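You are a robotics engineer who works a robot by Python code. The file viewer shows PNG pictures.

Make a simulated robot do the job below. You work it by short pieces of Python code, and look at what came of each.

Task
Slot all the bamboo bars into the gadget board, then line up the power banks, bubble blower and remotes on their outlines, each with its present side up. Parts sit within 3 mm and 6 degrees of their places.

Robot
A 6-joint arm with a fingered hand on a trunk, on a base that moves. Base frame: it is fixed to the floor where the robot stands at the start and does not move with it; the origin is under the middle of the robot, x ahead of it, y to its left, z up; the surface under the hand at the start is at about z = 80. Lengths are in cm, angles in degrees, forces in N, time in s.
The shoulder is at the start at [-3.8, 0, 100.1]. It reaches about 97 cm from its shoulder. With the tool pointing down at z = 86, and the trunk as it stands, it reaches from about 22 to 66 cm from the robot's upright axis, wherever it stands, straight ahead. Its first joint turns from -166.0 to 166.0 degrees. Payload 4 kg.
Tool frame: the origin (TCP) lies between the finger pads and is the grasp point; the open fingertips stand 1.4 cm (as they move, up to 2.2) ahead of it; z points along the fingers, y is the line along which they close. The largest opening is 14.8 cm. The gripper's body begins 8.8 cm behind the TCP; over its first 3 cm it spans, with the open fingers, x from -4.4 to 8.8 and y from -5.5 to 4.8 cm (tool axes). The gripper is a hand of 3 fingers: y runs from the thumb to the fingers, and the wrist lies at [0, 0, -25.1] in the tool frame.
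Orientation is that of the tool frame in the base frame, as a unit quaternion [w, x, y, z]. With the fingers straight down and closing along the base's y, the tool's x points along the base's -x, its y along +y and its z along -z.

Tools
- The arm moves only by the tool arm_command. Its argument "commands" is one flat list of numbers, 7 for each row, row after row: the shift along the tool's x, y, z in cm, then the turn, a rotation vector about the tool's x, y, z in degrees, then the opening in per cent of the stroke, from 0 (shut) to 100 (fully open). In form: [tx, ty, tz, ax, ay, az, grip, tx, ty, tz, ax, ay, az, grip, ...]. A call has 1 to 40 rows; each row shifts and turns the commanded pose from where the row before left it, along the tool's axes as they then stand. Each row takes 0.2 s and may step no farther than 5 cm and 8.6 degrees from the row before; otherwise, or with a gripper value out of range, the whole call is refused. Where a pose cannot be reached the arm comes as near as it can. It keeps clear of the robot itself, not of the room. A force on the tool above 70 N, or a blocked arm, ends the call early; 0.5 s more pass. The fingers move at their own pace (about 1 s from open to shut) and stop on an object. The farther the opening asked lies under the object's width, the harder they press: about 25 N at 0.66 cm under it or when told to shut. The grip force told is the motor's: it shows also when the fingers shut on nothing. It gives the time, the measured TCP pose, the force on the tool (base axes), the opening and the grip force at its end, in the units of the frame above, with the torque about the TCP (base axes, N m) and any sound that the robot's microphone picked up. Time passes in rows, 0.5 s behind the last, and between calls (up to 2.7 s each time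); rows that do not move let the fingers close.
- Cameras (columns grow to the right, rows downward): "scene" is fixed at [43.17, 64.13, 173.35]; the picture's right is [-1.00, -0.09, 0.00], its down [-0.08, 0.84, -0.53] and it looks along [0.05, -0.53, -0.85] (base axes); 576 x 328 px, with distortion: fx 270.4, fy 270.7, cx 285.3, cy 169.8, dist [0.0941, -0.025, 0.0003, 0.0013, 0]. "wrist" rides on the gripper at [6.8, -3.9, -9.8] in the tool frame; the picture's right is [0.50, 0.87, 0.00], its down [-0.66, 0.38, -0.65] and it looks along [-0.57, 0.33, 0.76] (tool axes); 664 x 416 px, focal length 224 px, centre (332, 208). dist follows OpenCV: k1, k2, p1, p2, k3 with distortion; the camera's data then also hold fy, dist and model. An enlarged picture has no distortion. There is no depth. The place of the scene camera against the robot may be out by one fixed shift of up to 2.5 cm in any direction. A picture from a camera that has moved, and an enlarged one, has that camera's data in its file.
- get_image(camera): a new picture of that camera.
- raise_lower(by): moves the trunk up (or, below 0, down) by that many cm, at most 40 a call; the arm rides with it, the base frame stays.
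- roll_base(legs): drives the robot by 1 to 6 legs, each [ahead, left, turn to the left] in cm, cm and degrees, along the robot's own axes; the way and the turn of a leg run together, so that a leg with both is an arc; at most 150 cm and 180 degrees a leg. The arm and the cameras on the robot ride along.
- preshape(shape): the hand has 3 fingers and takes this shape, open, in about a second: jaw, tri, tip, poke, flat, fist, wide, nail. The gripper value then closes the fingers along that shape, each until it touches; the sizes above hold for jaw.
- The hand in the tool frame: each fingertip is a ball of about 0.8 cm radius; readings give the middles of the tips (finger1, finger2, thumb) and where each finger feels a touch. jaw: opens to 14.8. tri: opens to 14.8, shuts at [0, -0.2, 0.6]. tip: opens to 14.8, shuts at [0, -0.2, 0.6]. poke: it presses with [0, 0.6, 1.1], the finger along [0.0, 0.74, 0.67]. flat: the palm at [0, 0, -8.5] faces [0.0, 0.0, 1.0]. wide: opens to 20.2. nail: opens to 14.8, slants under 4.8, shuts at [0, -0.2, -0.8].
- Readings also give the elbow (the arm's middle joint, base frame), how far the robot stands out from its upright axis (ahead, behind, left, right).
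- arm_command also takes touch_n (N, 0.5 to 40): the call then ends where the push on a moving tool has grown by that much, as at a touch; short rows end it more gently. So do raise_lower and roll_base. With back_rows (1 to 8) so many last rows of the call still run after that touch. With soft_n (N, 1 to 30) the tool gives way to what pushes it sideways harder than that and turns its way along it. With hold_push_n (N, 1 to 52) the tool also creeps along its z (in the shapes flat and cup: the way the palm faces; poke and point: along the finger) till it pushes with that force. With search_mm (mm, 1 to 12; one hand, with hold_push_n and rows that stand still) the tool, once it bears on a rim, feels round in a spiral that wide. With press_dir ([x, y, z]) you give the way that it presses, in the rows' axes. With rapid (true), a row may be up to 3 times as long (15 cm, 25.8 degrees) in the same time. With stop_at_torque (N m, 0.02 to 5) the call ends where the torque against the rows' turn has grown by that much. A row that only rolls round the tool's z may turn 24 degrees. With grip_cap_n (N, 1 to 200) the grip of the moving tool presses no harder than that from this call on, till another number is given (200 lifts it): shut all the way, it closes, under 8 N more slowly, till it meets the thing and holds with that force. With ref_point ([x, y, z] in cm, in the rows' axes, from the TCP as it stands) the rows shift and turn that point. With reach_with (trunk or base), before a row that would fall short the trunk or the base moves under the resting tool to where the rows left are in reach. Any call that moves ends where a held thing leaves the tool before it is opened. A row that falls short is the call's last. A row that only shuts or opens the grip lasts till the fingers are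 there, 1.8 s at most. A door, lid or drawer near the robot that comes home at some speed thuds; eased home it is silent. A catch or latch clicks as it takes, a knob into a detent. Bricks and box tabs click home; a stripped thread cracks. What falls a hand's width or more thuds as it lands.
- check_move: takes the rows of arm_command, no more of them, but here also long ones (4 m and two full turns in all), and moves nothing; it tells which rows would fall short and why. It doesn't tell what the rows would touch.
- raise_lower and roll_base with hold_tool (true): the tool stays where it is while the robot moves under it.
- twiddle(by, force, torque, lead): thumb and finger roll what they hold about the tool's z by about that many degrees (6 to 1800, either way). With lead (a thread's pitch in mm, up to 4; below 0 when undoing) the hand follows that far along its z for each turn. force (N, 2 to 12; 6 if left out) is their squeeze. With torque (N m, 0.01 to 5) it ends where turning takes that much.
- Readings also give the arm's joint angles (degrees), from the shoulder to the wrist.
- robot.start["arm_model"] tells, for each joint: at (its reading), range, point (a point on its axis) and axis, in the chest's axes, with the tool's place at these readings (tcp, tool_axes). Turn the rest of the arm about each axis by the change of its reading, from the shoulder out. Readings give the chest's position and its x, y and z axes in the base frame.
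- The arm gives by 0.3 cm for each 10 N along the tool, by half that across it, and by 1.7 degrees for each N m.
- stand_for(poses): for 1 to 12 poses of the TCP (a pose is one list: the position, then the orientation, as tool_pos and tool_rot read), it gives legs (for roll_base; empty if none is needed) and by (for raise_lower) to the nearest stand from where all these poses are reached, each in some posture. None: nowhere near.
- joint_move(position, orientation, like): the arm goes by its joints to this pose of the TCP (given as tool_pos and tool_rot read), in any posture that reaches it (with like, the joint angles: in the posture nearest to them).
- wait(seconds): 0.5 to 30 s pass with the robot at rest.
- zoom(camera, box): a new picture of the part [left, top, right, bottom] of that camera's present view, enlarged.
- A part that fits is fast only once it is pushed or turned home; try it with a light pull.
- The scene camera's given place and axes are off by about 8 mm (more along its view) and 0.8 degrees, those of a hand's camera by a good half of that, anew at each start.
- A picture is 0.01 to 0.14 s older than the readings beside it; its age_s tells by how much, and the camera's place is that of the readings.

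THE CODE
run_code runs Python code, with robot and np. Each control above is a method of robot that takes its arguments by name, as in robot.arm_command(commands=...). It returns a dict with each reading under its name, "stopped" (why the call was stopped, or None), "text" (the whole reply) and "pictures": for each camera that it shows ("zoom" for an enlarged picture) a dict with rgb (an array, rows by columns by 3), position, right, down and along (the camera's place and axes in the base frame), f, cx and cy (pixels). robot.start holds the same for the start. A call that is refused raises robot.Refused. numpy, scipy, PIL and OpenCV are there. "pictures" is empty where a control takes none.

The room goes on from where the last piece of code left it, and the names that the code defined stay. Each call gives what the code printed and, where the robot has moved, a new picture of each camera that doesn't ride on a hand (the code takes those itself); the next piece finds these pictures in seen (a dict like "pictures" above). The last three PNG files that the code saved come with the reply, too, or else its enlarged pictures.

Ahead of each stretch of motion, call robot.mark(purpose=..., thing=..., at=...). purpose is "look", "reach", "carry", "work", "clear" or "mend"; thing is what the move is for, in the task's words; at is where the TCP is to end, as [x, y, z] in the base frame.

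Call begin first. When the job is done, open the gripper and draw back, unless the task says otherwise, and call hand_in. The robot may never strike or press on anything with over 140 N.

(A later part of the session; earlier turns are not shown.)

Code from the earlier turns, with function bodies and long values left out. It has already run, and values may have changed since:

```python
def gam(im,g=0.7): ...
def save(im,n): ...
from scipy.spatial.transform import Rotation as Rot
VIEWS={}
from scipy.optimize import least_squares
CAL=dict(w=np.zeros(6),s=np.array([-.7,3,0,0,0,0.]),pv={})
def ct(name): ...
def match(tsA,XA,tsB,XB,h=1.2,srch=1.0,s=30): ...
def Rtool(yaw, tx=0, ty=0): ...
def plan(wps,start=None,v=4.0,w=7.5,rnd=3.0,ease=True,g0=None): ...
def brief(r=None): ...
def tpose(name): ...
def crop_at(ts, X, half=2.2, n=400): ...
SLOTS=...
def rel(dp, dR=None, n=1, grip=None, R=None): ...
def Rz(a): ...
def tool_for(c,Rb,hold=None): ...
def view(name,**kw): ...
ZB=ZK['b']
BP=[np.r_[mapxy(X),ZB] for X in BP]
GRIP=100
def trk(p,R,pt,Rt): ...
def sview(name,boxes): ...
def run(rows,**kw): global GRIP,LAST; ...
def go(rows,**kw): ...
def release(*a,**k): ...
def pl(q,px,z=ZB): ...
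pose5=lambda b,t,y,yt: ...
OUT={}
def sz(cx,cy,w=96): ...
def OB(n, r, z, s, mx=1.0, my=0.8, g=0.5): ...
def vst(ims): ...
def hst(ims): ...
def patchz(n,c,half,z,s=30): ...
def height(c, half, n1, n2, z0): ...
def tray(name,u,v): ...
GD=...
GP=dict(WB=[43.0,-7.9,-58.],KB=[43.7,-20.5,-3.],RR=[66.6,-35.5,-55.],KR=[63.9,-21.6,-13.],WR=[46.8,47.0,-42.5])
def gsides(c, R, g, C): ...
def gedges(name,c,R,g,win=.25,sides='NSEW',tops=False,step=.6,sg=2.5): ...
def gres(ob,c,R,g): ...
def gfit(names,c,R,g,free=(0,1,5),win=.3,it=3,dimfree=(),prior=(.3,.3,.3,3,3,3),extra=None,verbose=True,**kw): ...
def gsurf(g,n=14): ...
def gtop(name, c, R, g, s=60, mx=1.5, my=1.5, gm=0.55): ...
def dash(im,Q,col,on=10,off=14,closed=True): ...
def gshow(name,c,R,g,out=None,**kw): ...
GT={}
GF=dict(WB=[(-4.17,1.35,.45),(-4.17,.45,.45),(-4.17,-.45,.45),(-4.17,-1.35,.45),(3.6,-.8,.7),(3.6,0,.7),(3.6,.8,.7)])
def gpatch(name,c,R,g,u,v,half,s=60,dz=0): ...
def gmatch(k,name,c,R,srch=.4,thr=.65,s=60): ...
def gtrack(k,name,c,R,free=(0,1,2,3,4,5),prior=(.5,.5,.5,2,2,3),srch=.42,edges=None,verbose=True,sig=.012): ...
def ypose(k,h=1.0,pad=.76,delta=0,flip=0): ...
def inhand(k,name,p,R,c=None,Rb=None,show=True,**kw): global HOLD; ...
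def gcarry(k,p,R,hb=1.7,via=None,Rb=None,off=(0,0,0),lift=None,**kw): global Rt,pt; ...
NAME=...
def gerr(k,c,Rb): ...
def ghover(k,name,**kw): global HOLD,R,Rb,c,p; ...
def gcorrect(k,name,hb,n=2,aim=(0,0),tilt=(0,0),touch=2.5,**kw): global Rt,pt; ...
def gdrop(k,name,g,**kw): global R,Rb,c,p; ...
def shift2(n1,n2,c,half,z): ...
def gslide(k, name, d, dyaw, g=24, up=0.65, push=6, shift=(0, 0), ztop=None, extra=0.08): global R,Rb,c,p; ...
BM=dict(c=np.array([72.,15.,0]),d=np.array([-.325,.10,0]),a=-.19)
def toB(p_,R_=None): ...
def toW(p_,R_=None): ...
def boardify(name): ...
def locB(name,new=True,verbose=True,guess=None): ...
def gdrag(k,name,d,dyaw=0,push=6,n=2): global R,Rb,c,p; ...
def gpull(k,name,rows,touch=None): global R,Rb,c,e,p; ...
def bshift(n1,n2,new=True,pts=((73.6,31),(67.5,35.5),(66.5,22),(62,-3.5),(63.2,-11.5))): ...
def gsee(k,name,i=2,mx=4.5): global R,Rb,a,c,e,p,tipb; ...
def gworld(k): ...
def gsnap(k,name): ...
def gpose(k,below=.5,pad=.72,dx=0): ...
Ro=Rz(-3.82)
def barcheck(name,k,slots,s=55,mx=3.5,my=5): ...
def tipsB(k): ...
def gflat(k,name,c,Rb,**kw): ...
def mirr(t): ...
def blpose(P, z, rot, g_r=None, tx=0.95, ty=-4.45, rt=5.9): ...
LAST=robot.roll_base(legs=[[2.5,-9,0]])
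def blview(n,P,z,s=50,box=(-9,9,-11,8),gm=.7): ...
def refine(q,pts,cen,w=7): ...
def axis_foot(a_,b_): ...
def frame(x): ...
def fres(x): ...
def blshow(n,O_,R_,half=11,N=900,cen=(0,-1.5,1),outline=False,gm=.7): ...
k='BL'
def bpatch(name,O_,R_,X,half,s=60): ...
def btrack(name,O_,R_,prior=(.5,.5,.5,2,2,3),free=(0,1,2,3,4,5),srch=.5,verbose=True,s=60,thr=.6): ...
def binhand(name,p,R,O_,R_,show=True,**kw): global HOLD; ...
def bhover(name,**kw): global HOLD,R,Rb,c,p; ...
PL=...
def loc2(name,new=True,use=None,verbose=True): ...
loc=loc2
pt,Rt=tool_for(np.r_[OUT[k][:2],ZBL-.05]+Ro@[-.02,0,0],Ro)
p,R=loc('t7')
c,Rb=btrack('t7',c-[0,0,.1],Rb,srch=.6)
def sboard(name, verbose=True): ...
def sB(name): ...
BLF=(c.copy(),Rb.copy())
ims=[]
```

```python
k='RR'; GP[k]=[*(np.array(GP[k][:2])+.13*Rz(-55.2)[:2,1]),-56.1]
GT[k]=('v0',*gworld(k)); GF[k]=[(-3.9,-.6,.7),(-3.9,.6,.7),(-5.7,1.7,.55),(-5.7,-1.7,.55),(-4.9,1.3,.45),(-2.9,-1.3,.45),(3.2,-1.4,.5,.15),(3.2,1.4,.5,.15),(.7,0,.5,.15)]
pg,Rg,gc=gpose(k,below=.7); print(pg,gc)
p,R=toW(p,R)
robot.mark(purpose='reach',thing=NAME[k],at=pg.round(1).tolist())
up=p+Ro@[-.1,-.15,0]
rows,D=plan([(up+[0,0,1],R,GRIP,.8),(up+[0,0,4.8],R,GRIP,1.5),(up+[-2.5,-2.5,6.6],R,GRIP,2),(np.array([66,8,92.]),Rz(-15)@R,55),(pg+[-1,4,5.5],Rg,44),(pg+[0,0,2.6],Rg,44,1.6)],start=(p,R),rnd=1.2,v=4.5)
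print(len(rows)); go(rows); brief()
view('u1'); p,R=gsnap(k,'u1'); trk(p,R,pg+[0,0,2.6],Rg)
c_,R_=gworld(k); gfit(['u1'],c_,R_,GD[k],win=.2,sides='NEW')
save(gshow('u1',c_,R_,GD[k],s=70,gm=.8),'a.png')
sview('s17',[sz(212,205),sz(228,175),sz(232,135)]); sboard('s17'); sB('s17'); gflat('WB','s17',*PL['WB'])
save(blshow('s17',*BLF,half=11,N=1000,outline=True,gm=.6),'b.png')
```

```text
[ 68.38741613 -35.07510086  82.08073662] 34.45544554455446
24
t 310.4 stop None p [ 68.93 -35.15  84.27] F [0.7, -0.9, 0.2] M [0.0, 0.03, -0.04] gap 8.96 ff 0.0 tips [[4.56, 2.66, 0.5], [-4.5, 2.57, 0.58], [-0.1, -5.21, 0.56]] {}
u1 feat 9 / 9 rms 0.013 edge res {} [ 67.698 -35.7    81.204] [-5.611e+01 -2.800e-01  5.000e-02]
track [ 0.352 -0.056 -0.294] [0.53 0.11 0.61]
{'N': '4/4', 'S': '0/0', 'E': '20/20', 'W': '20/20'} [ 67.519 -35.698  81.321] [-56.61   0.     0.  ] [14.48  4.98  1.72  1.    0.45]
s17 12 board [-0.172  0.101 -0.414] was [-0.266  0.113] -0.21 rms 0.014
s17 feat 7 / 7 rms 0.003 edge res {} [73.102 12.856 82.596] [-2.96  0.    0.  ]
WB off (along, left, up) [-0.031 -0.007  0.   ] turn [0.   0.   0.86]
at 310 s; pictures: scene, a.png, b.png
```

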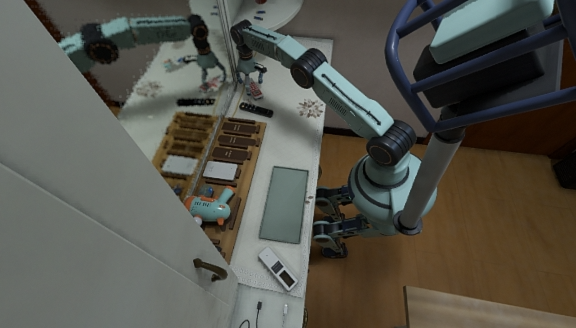

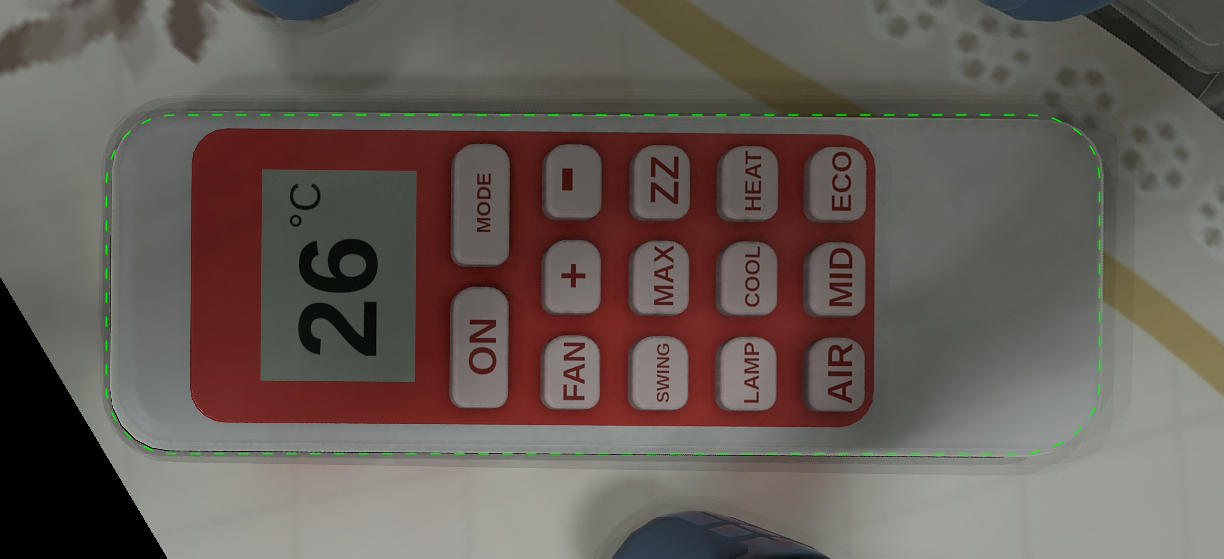

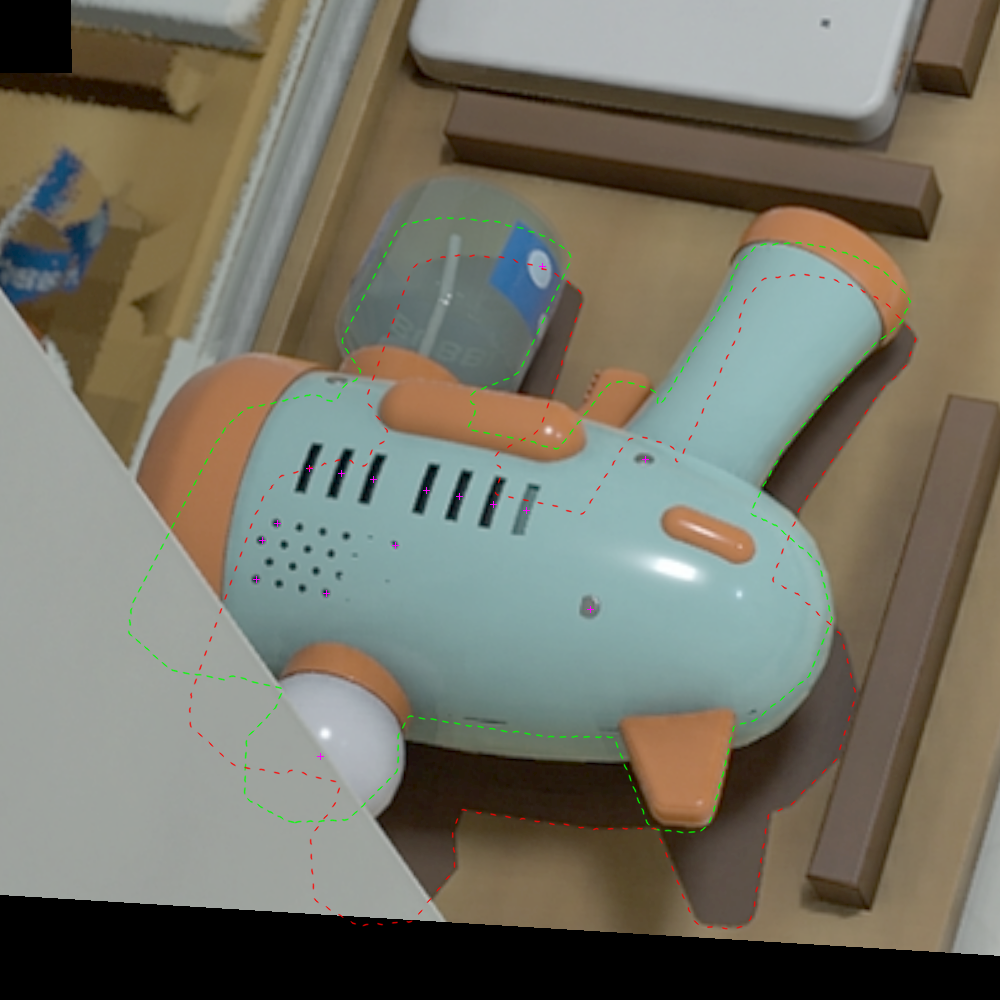

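```python
PL['WB']=(np.r_[OUT['WB'][:2],ZB+GD['WB'][2]/2]+Ro@[-.06,-.015,0],Rz(-3.2))
GP[k]=[*(c_+R_@[.04,0,0])[:2],-56.6]; GT[k]=('u1',*gworld(k))
GF[k]=[(-3.9,-.6,.7),(-3.9,.6,.7),(-5.7,1.7,.55),(-5.7,-1.7,.55),(-4.7,1.2,.5),(-2.9,-1.3,.45),(3.15,-1.4,.5,.15),(3.15,1.4,.5,.15),(.7,0,.5,.15),(1.9,1.4,.5,.15)]
def gpick(k,below,gopen,gshut,cap,name):
    global p,R,pg,Rg
    pg,Rg,gc=gpose(k,below=below)
    rows,D=plan([(pg+[0,0,1.9],Rg,gopen,.6),(pg,Rg,gopen,.5)],start=(p,R),rnd=.8)
    run(rows,touch_n=3); brief()
    if LAST['stopped'] is not None: return False
    run([[0]*6+[gc+1],[0]*6+[gshut]]+[[0]*6+[gshut]]*2,grip_cap_n=cap); brief()
    p,R=pg,Rg; inhand(k,name,p,R,*gworld(k),srch=.7); return True
ok=gpick(k,.72,44,4,12,'u2')
```

```text
t 312.0 stop None p [ 68.53 -35.14  82.14] F [-0.1, 0.5, -0.5] M [0.01, 0.02, -0.01] gap 8.96 ff 0.1 tips [[4.56, 2.66, 0.5], [-4.5, 2.57, 0.58], [-0.1, -5.21, 0.56]] {}
t 313.9 stop None p [ 68.54 -35.13  82.17] F [-0.3, 0.1, -1.1] M [0.0, -0.02, 0.03] gap 6.03 ff 12.1 tips [[2.6, 1.93, 0.52], [-2.58, 1.77, 0.39], [0.02, -4.14, 0.62]] {'touch': [[2.66, 1.45, 0.7], [-2.59, 1.27, 0.4], [-0.04, -3.59, 0.57]]}
u2 feat 10 / 10 rms 0.001 edge res {} [ 67.466 -35.765  81.265] [-57.62   0.07   0.6 ]
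in tool [-0.019 -1.149  0.796] turn [ 0.6   0.07 -1.02] top at tool z -0.06
at 314 s; pictures: scene, a.png
```

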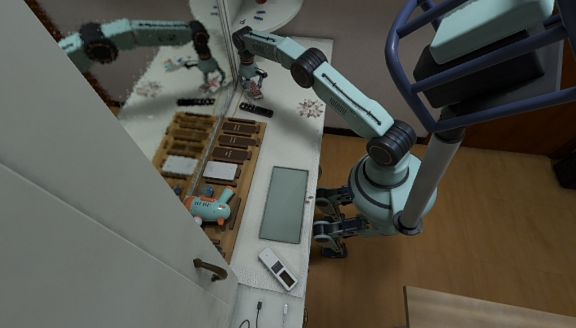

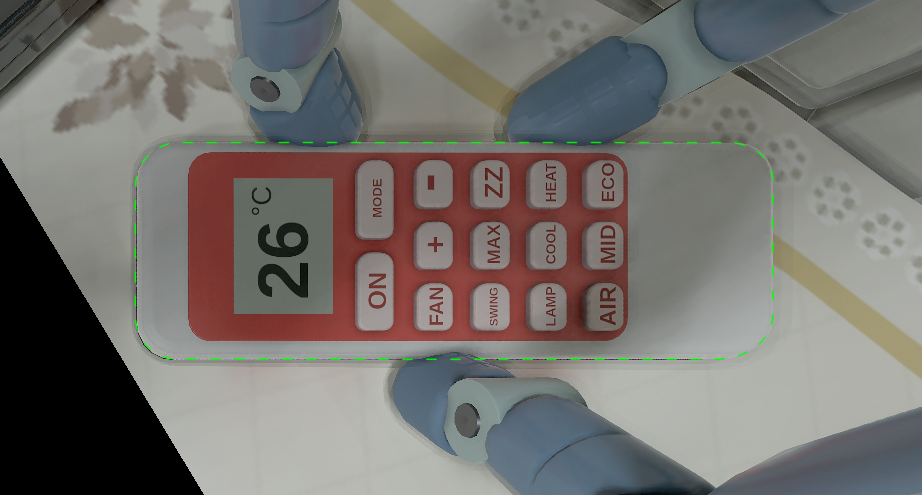

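```python
p,R=toB(p,R)
def gcarry(k,p,R,hb=1.9,via=None,Rb=None,off=(0,0,0),bow=(0,0),**kw):
    global pt,Rt
    pt,Rt=tool_for(np.r_[OUT[k][:2],ZB+hb+GD[k][2]/2]+off,Rz(-3.82) if Rb is None else Rb)
    robot.mark(purpose='carry',thing=NAME[k],at=(pt-[0,0,hb-1.3]).round(1).tolist())
    top=pt[2]+1.5
    rows,D=plan([(p+[0,0,.8],R,GRIP,.6),(np.r_[p[:2]+bow,top-.7],R,GRIP,1.6)]+(via or [])+[(np.r_[pt[:2]+[-.9,0],top],Rt,GRIP),(pt,Rt,GRIP,1.2)],start=(p,R),rnd=2,**{'v':3.5,**kw})
    go(rows); brief()
gcarry(k,p,R,hb=2.0,bow=(-1.3,1),off=Ro@[-.2,0,0]); ghover(k,'u3'); print(tipsB(k))
```

```text
t 318.0 stop None p [71.3   5.16 85.34] F [0.0, 0.5, -1.1] M [0.0, -0.01, -0.04] gap 6.04 ff 11.8 tips [[2.72, 1.69, 0.49], [-2.68, 1.82, 0.58], [-0.04, -4.23, 0.6]] {'touch': [[2.78, 1.21, 0.7], [-2.69, 1.18, 0.44], [-0.04, -3.69, 0.62]]}
u3 {'WB': 3, 'p': 5} corr [-0.011 -0.025 -0.047 -0.231 -0.003 -0.016] res {'WB': [0.004, 0.008], 'p': [-0.0, -0.001]}
track [ 0.333  0.022 -0.211] [-0.09 -0.16 -0.55]
u3 feat 10 / 10 rms 0.002 edge res {} [71.484  3.707 84.477] [-3.85 -0.22  0.1 ]
in tool [-0.019 -1.271  0.822]
RR off (along, left, up) [ 0.122 -0.08   1.766] turn [ 0.1  -0.22 -0.03]
[array([-2.64,  2.86,  2.91]), array([2.76, 3.04, 2.84]), array([ 0.17, -3.04,  2.88])]
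at 318 s; pictures: scene, a.png
```

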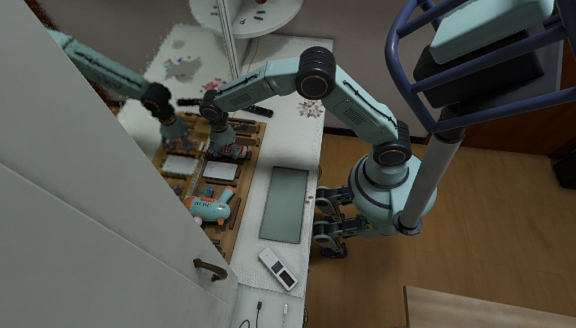

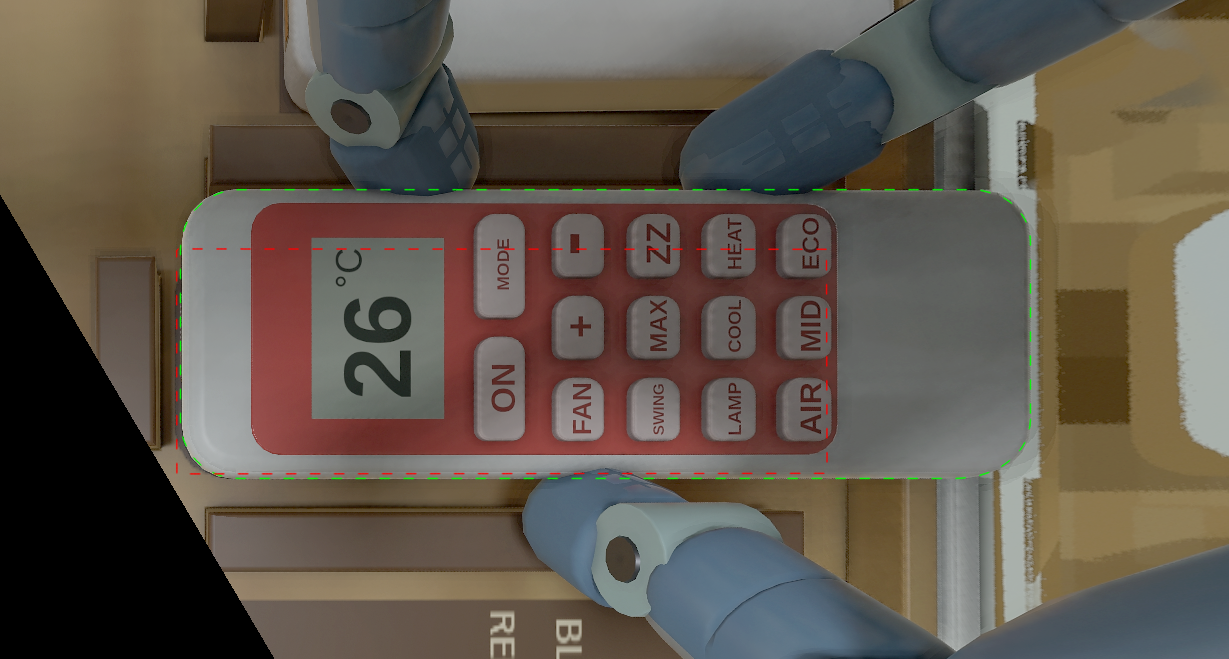

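```python
gcorrect(k,'u4',1.28,n=1,aim=(-.04,0),touch=3); print(tipsB(k))
```

```text
t 319.1 stop None p [71.13  5.16 84.77] F [0.7, 0.6, -0.7] M [0.0, -0.01, -0.01] gap 6.09 ff 12.3 tips [[2.72, 1.69, 0.49], [-2.67, 1.72, 0.51], [-0.04, -4.23, 0.6]] {'touch': [[2.8, 1.32, 0.68], [-2.68, 1.24, 0.5], [-0.01, -3.75, 0.65]]}
u4 {'WB': 3, 'p': 5} corr [-0.011  0.027  0.079 -0.107 -0.006 -0.039] res {'WB': [0.004, 0.002], 'p': [-0.0, -0.0]}
track [-0.02  -0.019  0.046] [-0.39 -0.31 -0.07]
u4 feat 10 / 10 rms 0.002 edge res {} [71.315  3.767 84.048] [-4.04 -0.32 -0.4 ]
in tool [-0.024 -1.277  0.82 ]
RR off (along, left, up) [-0.05  -0.031  1.337] turn [-0.4  -0.32 -0.22]
[array([-2.82,  2.92,  2.45]), array([2.57, 2.99, 2.46]), array([-0.01, -2.98,  2.48])]
at 319 s; pictures: scene, a.png
```

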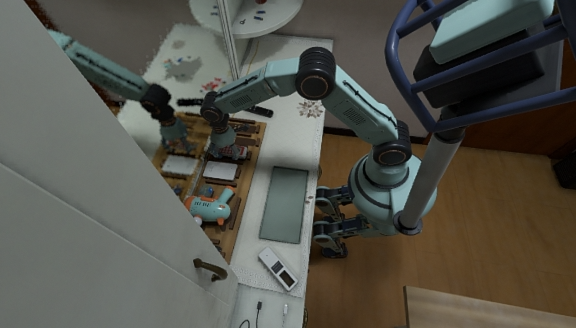

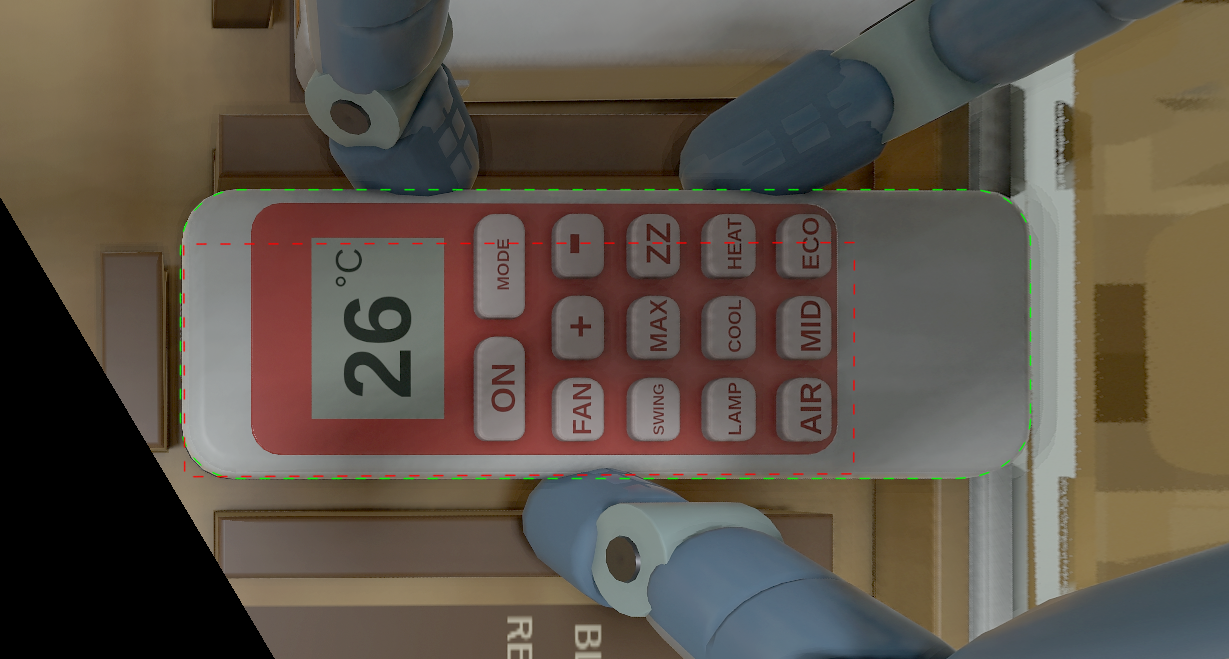

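```python
gdrop(k,'u5',43); gflat(k,'u5',c,Rb)
```

```text
t 320.4 stop None p [71.14  5.17 84.77] F [0.6, 0.1, -0.3] M [-0.02, -0.01, 0.01] gap 8.7 ff 0.1 tips [[4.53, 2.68, 0.58], [-4.5, 2.61, 0.57], [0.05, -5.17, 0.59]] {}
u5 {'WB': 4, 'p': 5} corr [-0.013  0.035  0.073 -0.113  0.01  -0.04 ] res {'WB': [0.007, -0.0], 'p': [-0.001, -0.0]}
u5 feat 10 / 10 rms 0.001 edge res {} [71.257  3.64  82.696] [-3.68 -0.16 -0.03]
RR off (along, left, up) [-0.099 -0.162 -0.015] turn [-0.03 -0.16  0.14]
u5 feat 10 / 10 rms 0.003 edge res {} [71.247  3.639 82.711] [-3.67  0.    0.  ]
RR off (along, left, up) [-0.109 -0.164  0.   ] turn [0.   0.   0.15]
at 320 s; pictures: scene, a.png
```

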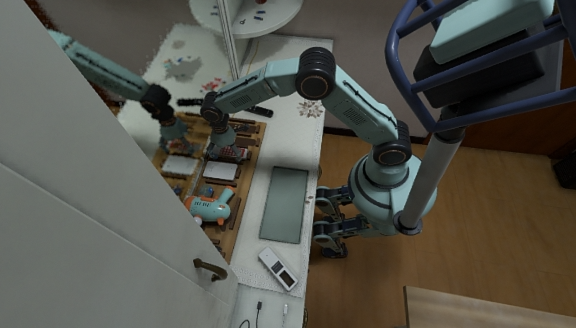

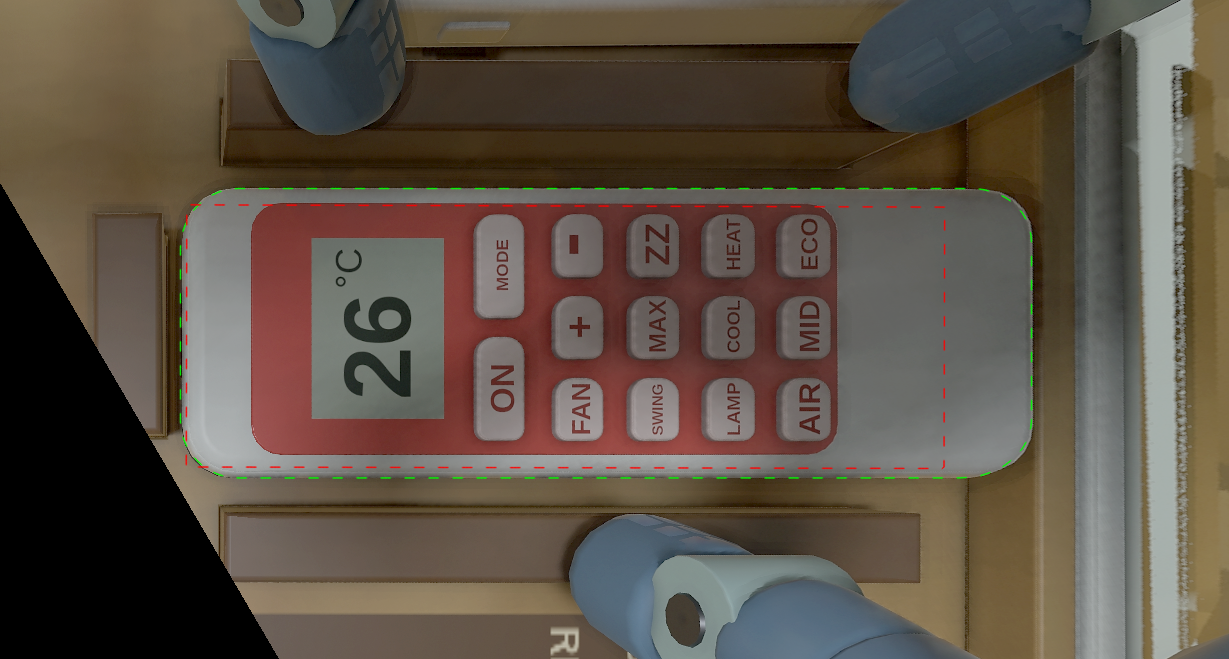

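```python
c,Rb=gflat(k,'u5',c,Rb); PL['RR']=(c.copy(),Rb.copy())
k='KR'; GT[k]=('o2',*gworld(k)); GF[k]=[(x,y,.55,.15) for x in(.45,2.35,4.25,6.2) for y in(.85,-.85)]
pg,Rg,gc=gpose(k,below=.65); print(pg,gc)
p,R=toW(p,R)
robot.mark(purpose='reach',thing=NAME[k],at=pg.round(1).tolist())
rows,D=plan([(p+[0,0,.9],R,GRIP,.7),(p+[-.4,-1.2,2.6],R,GRIP,1.6),(pg+[.7,3,4.8],Rg,36),(pg+[0,0,2.7],Rg,36,1.4)],start=(p,R),rnd=1.5)
print(len(rows)); go(rows); brief()
view('w1'); p,R=gsnap(k,'w1'); trk(p,R,pg+[0,0,2.7],Rg)
c_,R_=gworld(k); gfit(['w1'],c_,R_,GD[k],win=.2)
save(gshow('w1',c_,R_,GD[k],s=68,gm=.5),'a.png')
sview('s18',[sz(212,205),sz(228,175),sz(232,135)]); sboard('s18'); sB('s18'); gflat('WB','s18',*PL['WB']); c2,R2=gflat('RR','s18',*PL['RR'])
save(gshow('s18',c2,R2,GD['RR'],OUT['RR'],s=60,mx=2.5,my=3,gm=.7),'b.png')
```

```text
u5 feat 10 / 10 rms 0.003 edge res {} [71.247  3.639 82.711] [-3.67  0.    0.  ]
RR off (along, left, up) [-0.109 -0.164  0.   ] turn [0.   0.   0.15]
[ 64.2595861  -21.23691108  82.06073662] 26.666666666666664
12
t 323.2 stop None p [ 64.43 -21.33  84.78] F [-0.2, 0.3, -0.3] M [-0.02, -0.02, 0.04] gap 7.26 ff 0.0 tips [[3.82, 2.22, 0.61], [-3.79, 2.22, 0.6], [-0.1, -4.55, 0.65]] {}
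w1 feat 7 / 8 rms 0.005 edge res {} [ 64.121 -22.063  81.299] [-14.96   0.02  -0.08]
track [ 0.086 -0.115  0.011] [ 0.33 -0.07  0.63]
{'N': '3/3', 'S': '2/3', 'E': '23/23', 'W': '10/23'} [ 64.046 -22.097  81.286] [-14.85   0.     0.  ] [16.42  3.8   1.65  1.3   0.45]
s18 7 board [-0.187  0.108 -0.382] was [-0.172  0.101] -0.41 rms 0.015
s18 feat 7 / 7 rms 0.003 edge res {} [73.115 12.847 82.596] [-2.99  0.    0.  ]
WB off (along, left, up) [-0.018 -0.014  0.   ] turn [0.   0.   0.83]
s18 feat 10 / 10 rms 0.013 edge res {} [71.277  3.61  82.711] [-3.56  0.    0.  ]
RR off (along, left, up) [-0.077 -0.19   0.   ] turn [0.   0.   0.26]
at 323 s; pictures: scene, a.png, b.png
```

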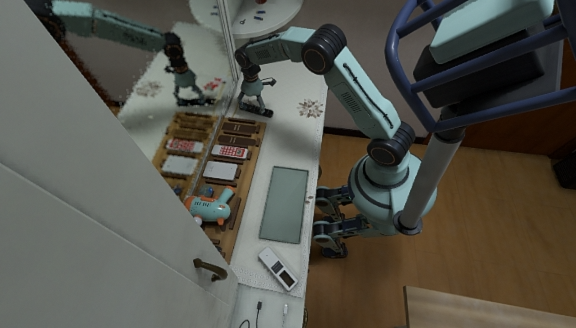

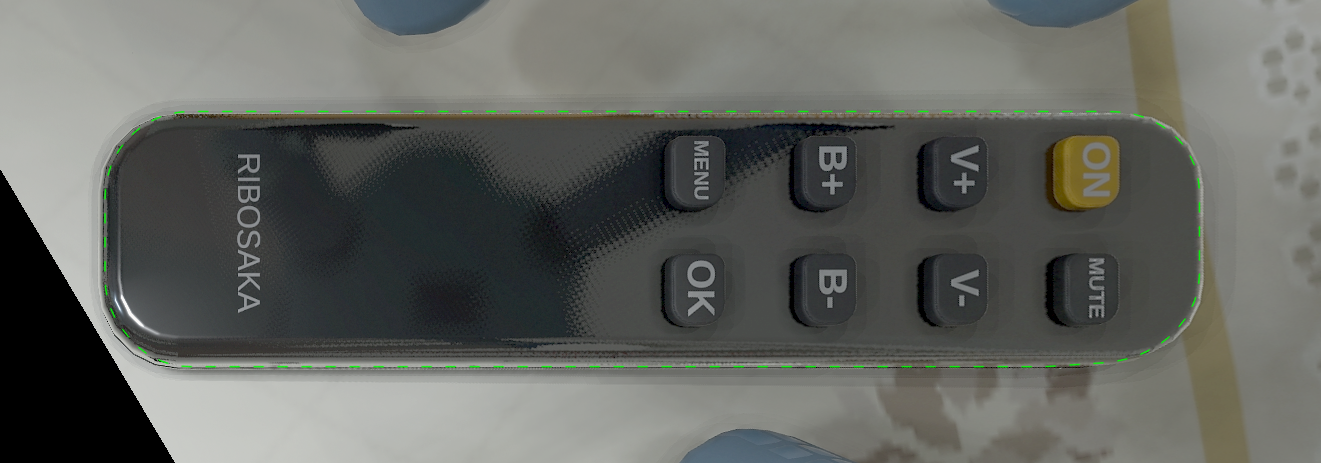

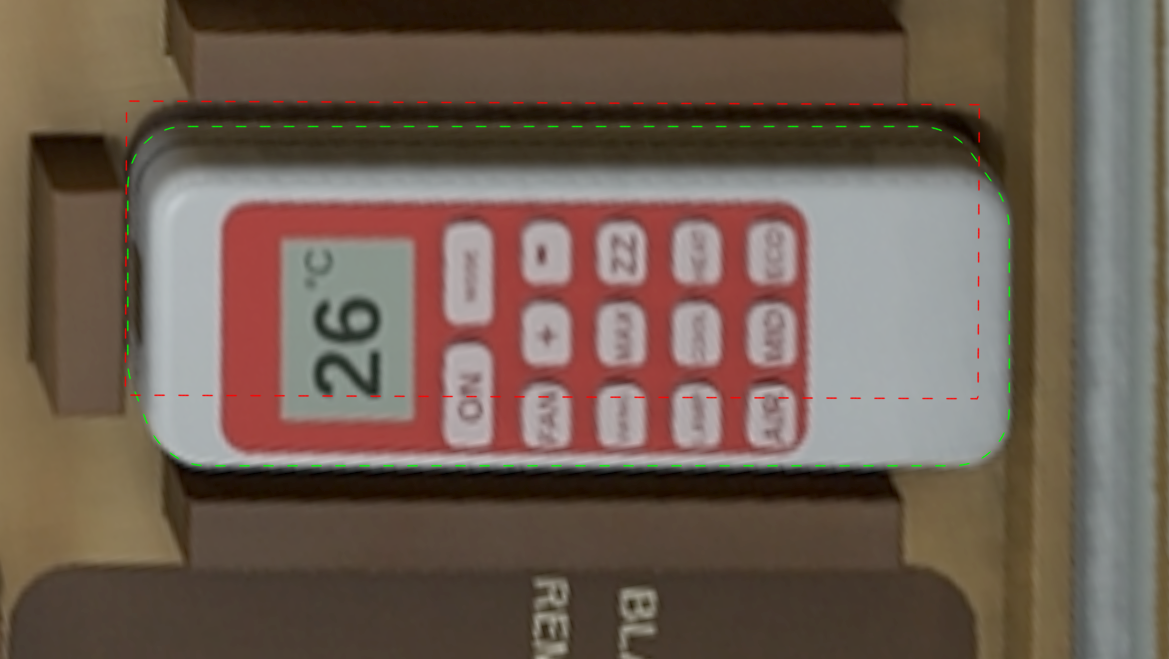

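```python
PL['RR']=(np.r_[OUT['RR'][:2],ZB+GD['RR'][2]/2]+Ro@[-.1,-.175,0],Rz(-3.65))
GP[k]=[*(c_+R_@[.015,-.025,0])[:2],-14.87]; GT[k]=('w1',*gworld(k)); GF[k]=[(x,y,.5,.18) for x in(.5,2.38,4.27,6.15) for y in(.85,-.85)]+[(-6.05,.6,.45),(-6.05,-.6,.45)]
ok=gpick(k,.66,36,2,11,'w2')
```

```text
t 324.8 stop None p [ 64.3  -21.25  82.13] F [0.2, 0.5, 0.7] M [0.0, 0.02, -0.01] gap 7.26 ff 0.1 tips [[3.82, 2.22, 0.61], [-3.79, 2.22, 0.6], [-0.1, -4.55, 0.65]] {}
t 326.7 stop None p [ 64.29 -21.24  82.12] F [0.3, 0.1, 0.1] M [0.0, -0.02, 0.04] gap 4.81 ff 11.2 tips [[2.14, 1.54, 0.48], [-2.23, 1.52, 0.43], [0.03, -3.37, 0.59]] {'touch': [[2.06, 1.01, 0.41], [-2.19, 0.98, 0.43], [0.09, -2.76, 0.55]]}
w2 feat 10 / 10 rms 0.001 edge res {} [ 64.085 -22.131  81.315] [-14.05  -0.26   1.18]
in tool [-0.046 -0.884  0.736] turn [ 1.18 -0.26  0.82] top at tool z -0.09
at 327 s; pictures: scene, a.png
```

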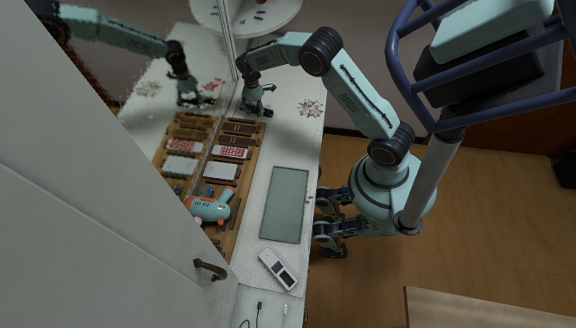

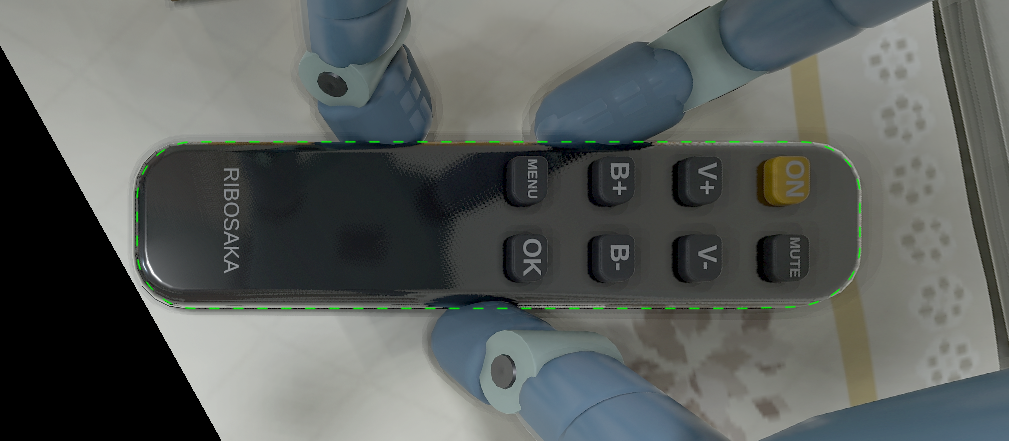

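```python
p,R=toB(p,R)
gcarry(k,p,R,hb=1.95,bow=(0,.6),off=Ro@[-.15,.1,0]); ghover(k,'w3'); print(tipsB(k))
```

```text
t 329.6 stop None p [69.71 -2.06 85.22] F [-0.4, 1.2, -1.3] M [-0.03, 0.0, 0.0] gap 4.46 ff 11.6 tips [[1.59, 1.48, 0.24], [-1.62, 1.53, 0.31], [-0.11, -3.1, 0.51]] {'touch': [[1.59, 1.13, 1.21], [-1.71, 1.17, 1.21], [-0.08, -2.61, 0.6]]}
w3 {'WB': 4, 'p': 3, 'RR': 6} corr [-0.02  -0.083  0.052 -0.005  0.086 -0.005] res {'WB': [0.009, -0.004], 'p': [-0.0, 0.001], 'RR': [-0.005, 0.001]}
track [ 0.181  0.071 -0.08 ] [-0.16  0.34 -0.47]
w3 feat 1 / 10 rms 0.0 edge res {} [69.89  -3.034 84.57 ] [-4.81  0.35 -0.22]
in tool [ 0.01  -0.753  0.712]
KR off (along, left, up) [-0.039  0.313  1.894] turn [-0.22  0.35 -0.99]
[array([-1.56,  2.59,  3.15]), array([1.65, 2.57, 3.05]), array([ 0.03, -2.03,  2.98])]
at 330 s; pictures: scene, a.png
```

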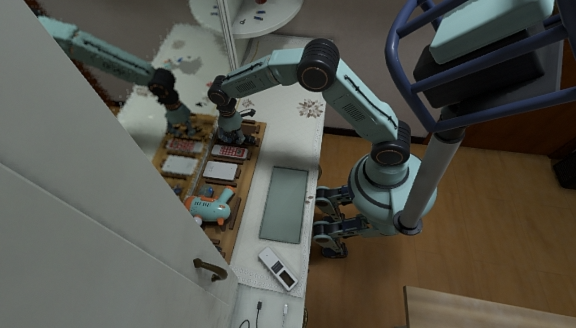

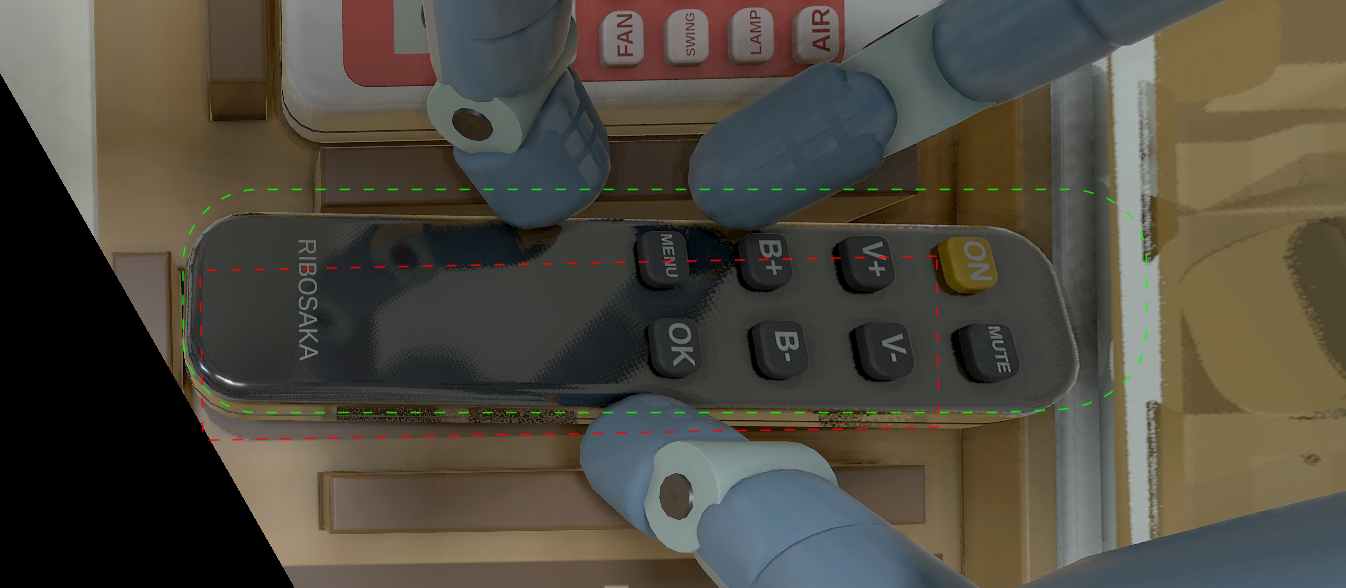

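```python
p,R=loc('w4')
best=None
for nm in('w3','w4'):
    p_,R_=tpose(nm)
    for roll,dz in((-12,-.45),(-18,-.65),(-24,-.8),(0,-1.9)):
        c0=p_+R_@[0,-.8,.736]+[0,0,dz]; R0=Ro@Rot.from_euler('x',roll,degrees=True).as_matrix()
        n=len(gmatch(k,nm,c0,R0,.7)); print(nm,roll,n)
        if n>=5:
            c,Rb=gtrack(k,nm,c0,R0,prior=(1,1,1,10,5,5),srch=.7); gerr(k,c,Rb); break
save(gshow('w4',c,Rb,GD[k],OUT[k],s=58,mx=3,my=3),'a.png')
```

```text
w4 {'WB': 4, 'p': 3, 'RR': 6} corr [-0.02  -0.083  0.052 -0.005  0.087 -0.005] res {'WB': [0.009, -0.004], 'p': [-0.0, 0.001], 'RR': [-0.005, 0.001]}
w3 -12 8
w3 feat 10 / 10 rms 0.001 edge res {} [69.915 -3.153 83.676] [ -5.43   1.54 -11.92]
KR off (along, left, up) [-0.006  0.196  1.   ] turn [-11.92   1.54  -1.61]
w4 -12 8
w4 feat 10 / 10 rms 0.001 edge res {} [69.915 -3.153 83.676] [ -5.43   1.54 -11.91]
KR off (along, left, up) [-0.006  0.196  1.   ] turn [-11.91   1.54  -1.61]
at 330 s; pictures: a.png
```

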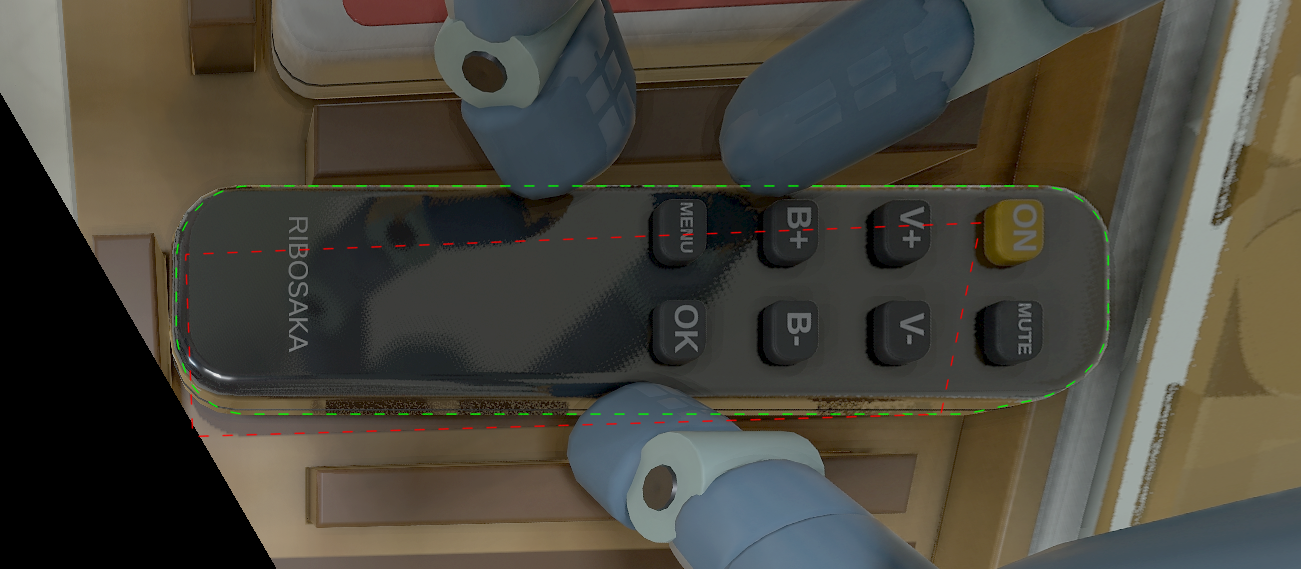

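```python
p2=c+Rz(1.5)@(p-c)+Ro@[-.02,-.03,-.42]
robot.mark(purpose='carry',thing=NAME[k],at=p2.round(1).tolist())
run(rel(p2-p,[0,0,1.5],2,R=R)+[[0]*6+[GRIP],[0]*6+[36]],touch_n=2.5,back_rows=1); brief()
p,R=loc('w5'); c,Rb=gtrack(k,'w5',np.r_[OUT[k][:2],ZB+GD[k][2]/2],Rz(-3.82),prior=(.5,.5,.1,.5,.5,5),srch=.8); gerr(k,c,Rb); c,Rb=gflat(k,'w5',c,Rb)
print(tipsB(k)); save(gshow('w5',c,Rb,GD[k],OUT[k],s=58,mx=3,my=3),'a.png')
```

```text
>> ['heard: click', "stopped in row 4: the force on the tool changed by as much as was asked; the commanded pose now lies on the row's line, as far along as the tool got"]
t 331.2 stop stopped in row 4: the force on the tool changed by as much as was asked; the commanded pose now lies on the row's line, as far along as the tool got p [69.6  -2.17 84.91] F [-0.1, 0.5, 2.4] M [0.07, -0.07, -0.01] gap 7.75 ff 0.0 tips [[4.32, 2.52, 0.64], [-4.42, 2.43, 0.54], [0.01, -4.38, 0.65]] {'touch': [[4.21, 2.82, 1.62], [-4.28, 2.83, 1.49], None], 'heard': 'click'}
w5 {'p': 3, 'RR': 7} corr [-0.054 -0.068 -0.029 -0.063 -0.06  -0.046] res {'p': [-0.001, -0.0], 'RR': [0.003, 0.001]}
w5 feat 0 / 10 rms None edge res {} [69.908 -3.348 82.676] [-3.82  0.    0.  ]
KR off (along, left, up) [0. 0. 0.] turn [0. 0. 0.]
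w5 feat 0 / 10 rms None edge res {} [69.908 -3.348 82.676] [-3.82  0.    0.  ]
KR off (along, left, up) [0. 0. 0.] turn [0. 0. 0.]
[array([-4.46,  3.44,  2.35]), array([4.28, 3.41, 2.41]), array([-0.1 , -3.43,  2.47])]
at 331 s; pictures: scene, a.png
```

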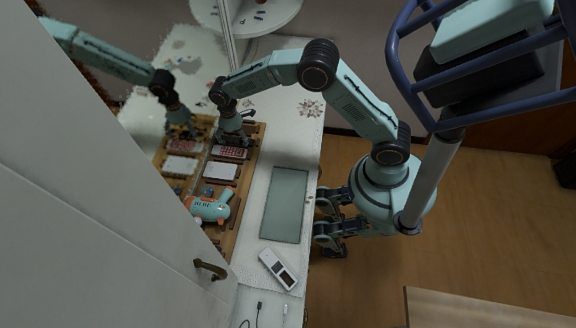

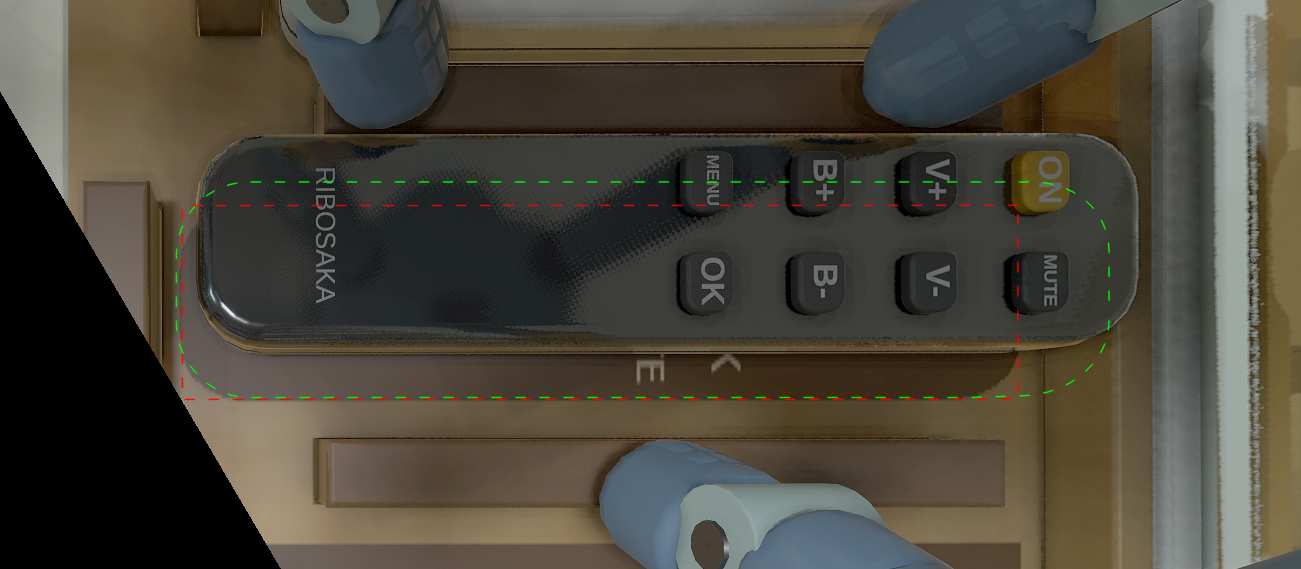

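```python
c,Rb=gflat(k,'w5',np.r_[OUT[k][:2],ZB]+Ro@[.42,.82,0],Ro); c,Rb=gtrack(k,'w5',c,Rb,prior=(.5,.5,.3,3,3,5)); e,a=gerr(k,c,Rb)
O0=np.r_[OUT[k][:2],ZB]
for n in('L1','L2','L3','S1','S2','S3'): print(n,(Ro.T@(np.r_[SLOTS[n][:2],ZB]-O0)).round(2))
c2,R2=gflat('RR','w5',*PL['RR']); print('RR',(Ro.T@(c2-O0)).round(2))
print(LAST['text'])
save(hst([gam(crop_at(ct(n),X,half=5.5,n=620)['rgb'],.55) for n,X in(('w1',np.r_[GP[k][:2],82.1]+Rz(GP[k][2])@[4,0,0]),('w5',c+Rb@[4,0,.8]))]),'a.png')
```

```text
w5 feat 10 / 10 rms 0.001 edge res {} [70.434 -2.527 82.676] [-3.7  0.   0. ]
KR off (along, left, up) [0.471 0.854 0.   ] turn [0.   0.   0.12]
w5 feat 10 / 10 rms 0.001 edge res {} [70.433 -2.528 82.679] [-3.69  0.03  0.01]
KR off (along, left, up) [0.469 0.854 0.003] turn [0.01 0.03 0.13]
L1 [  0.4  -10.58   0.  ]
L2 [ 0.39 -3.3   0.  ]
L3 [0.41 3.33 0.  ]
S1 [-7.77 -6.93  0.  ]
S2 [-9.28  0.03  0.  ]
S3 [-7.29  7.22  0.  ]
w5 feat 7 / 10 rms 0.002 edge res {} [71.258  3.628 82.711] [-3.63  0.    0.  ]
RR off (along, left, up) [-0.097 -0.174  0.   ] turn [0.   0.   0.19]
RR [0.88 7.05 0.86]
time_s: 331.2
tool_pos: [69.68, -2.26, 84.93]
tool_rot: [-0.004, 0.033, 0.999, -0.01]
contact_force: [-0.1, 0.5, 2.4]
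mean force: [-0.29, -0.08, 0.78]
moment: [0.07, -0.07, -0.01]
finger_gap: 7.75
finger_force: 0.0
shape: wide
fingertips: [[4.32, 2.52, 0.64], [-4.42, 2.43, 0.54], [0.01, -4.38, 0.65]]
touch: [[4.21, 2.82, 1.62], [-4.28, 2.83, 1.49], -]
joint angles: [9.3, 29.4, 0.0, 83.2, 0.7, 56.4, -95.7]
elbow: [39.64, 3.45, 125.84]
joints allow a turn about the tool's z of: [260.0, -70.0]
trunk travel left (down, up): [-15.0, 16.7]
robot x, y, heading: [15.92, 6.99, -0.0]
stands out: [60.9, 31.6, 35.7, 26.0]
chest position: [9.37, 7.08, 100.73]
chest axes: [[0.9806, 0.0009, -0.196], [-0.0009, 1.0, 0.0], [0.196, 0.0002, 0.9806]]
heard: click
stopped in row 4: the force on the tool changed by as much as was asked; the commanded pose now lies on the row's line, as far along as the tool got
at 331 s; pictures: a.png
```

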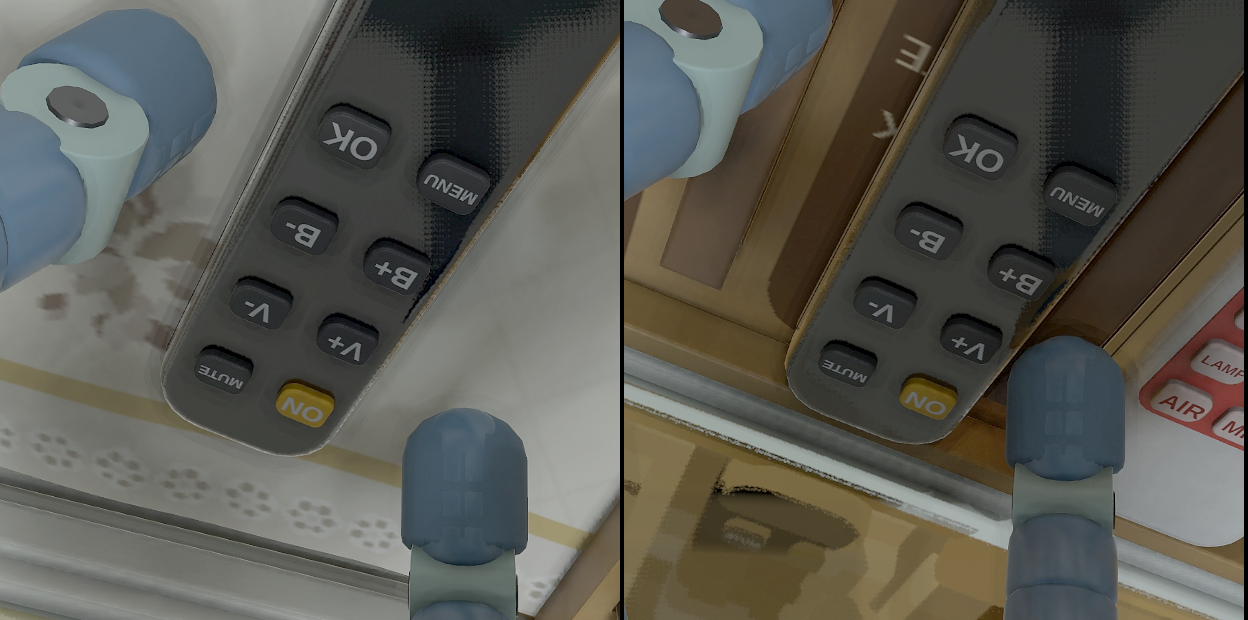

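```python
gh=72.8; Rh=Rtool(176.18,7); ph=O0+Ro@[.56,3.69,3.0]-Rh@[0,4.08,.6]
robot.mark(purpose='mend',thing=NAME[k],at=(ph-[0,0,1.9]).round(1).tolist())
rows,D=plan([(p+[0,0,.9],R,GRIP,.5),(ph+[0,0,.5],Rh,gh,.7),(ph,Rh,gh,.3)],start=(p,R),rnd=.6); print(len(rows))
go(rows); brief()
p,R=loc('w6'); trk(p,R,ph,Rh); c,Rb=gflat(k,'w6',c,Rb); print(tipsB(k))
save(gshow('w6',c,Rb,GD[k],OUT[k],s=55,mx=3.5,my=5),'a.png')
```

```text
7
t 333.2 stop None p [70.36 -3.49 85.74] F [-0.5, -0.3, -0.1] M [0.02, -0.02, 0.04] gap 14.77 ff 0.1 tips [[6.98, 4.13, 0.58], [-6.98, 4.13, 0.65], [0.06, -8.02, 0.67]] {}
w6 {'WB': 2, 'p': 5, 'RR': 6} corr [-0.171 -0.076  0.114  0.076  0.001 -0.052] res {'WB': [0.006, -0.013], 'p': [-0.0, -0.0], 'RR': [-0.0, 0.007]}
track [ 0.056 -0.    -0.086] [0.07 0.03 0.03]
w6 feat 10 / 10 rms 0.001 edge res {} [70.422 -2.546 82.676] [-3.61  0.    0.  ]
KR off (along, left, up) [0.459 0.835 0.   ] turn [0.   0.   0.21]
[array([-6.37,  3.74,  2.94]), array([7.59, 3.74, 2.86]), array([ 0.56, -8.33,  4.31])]
at 333 s; pictures: scene, a.png
```

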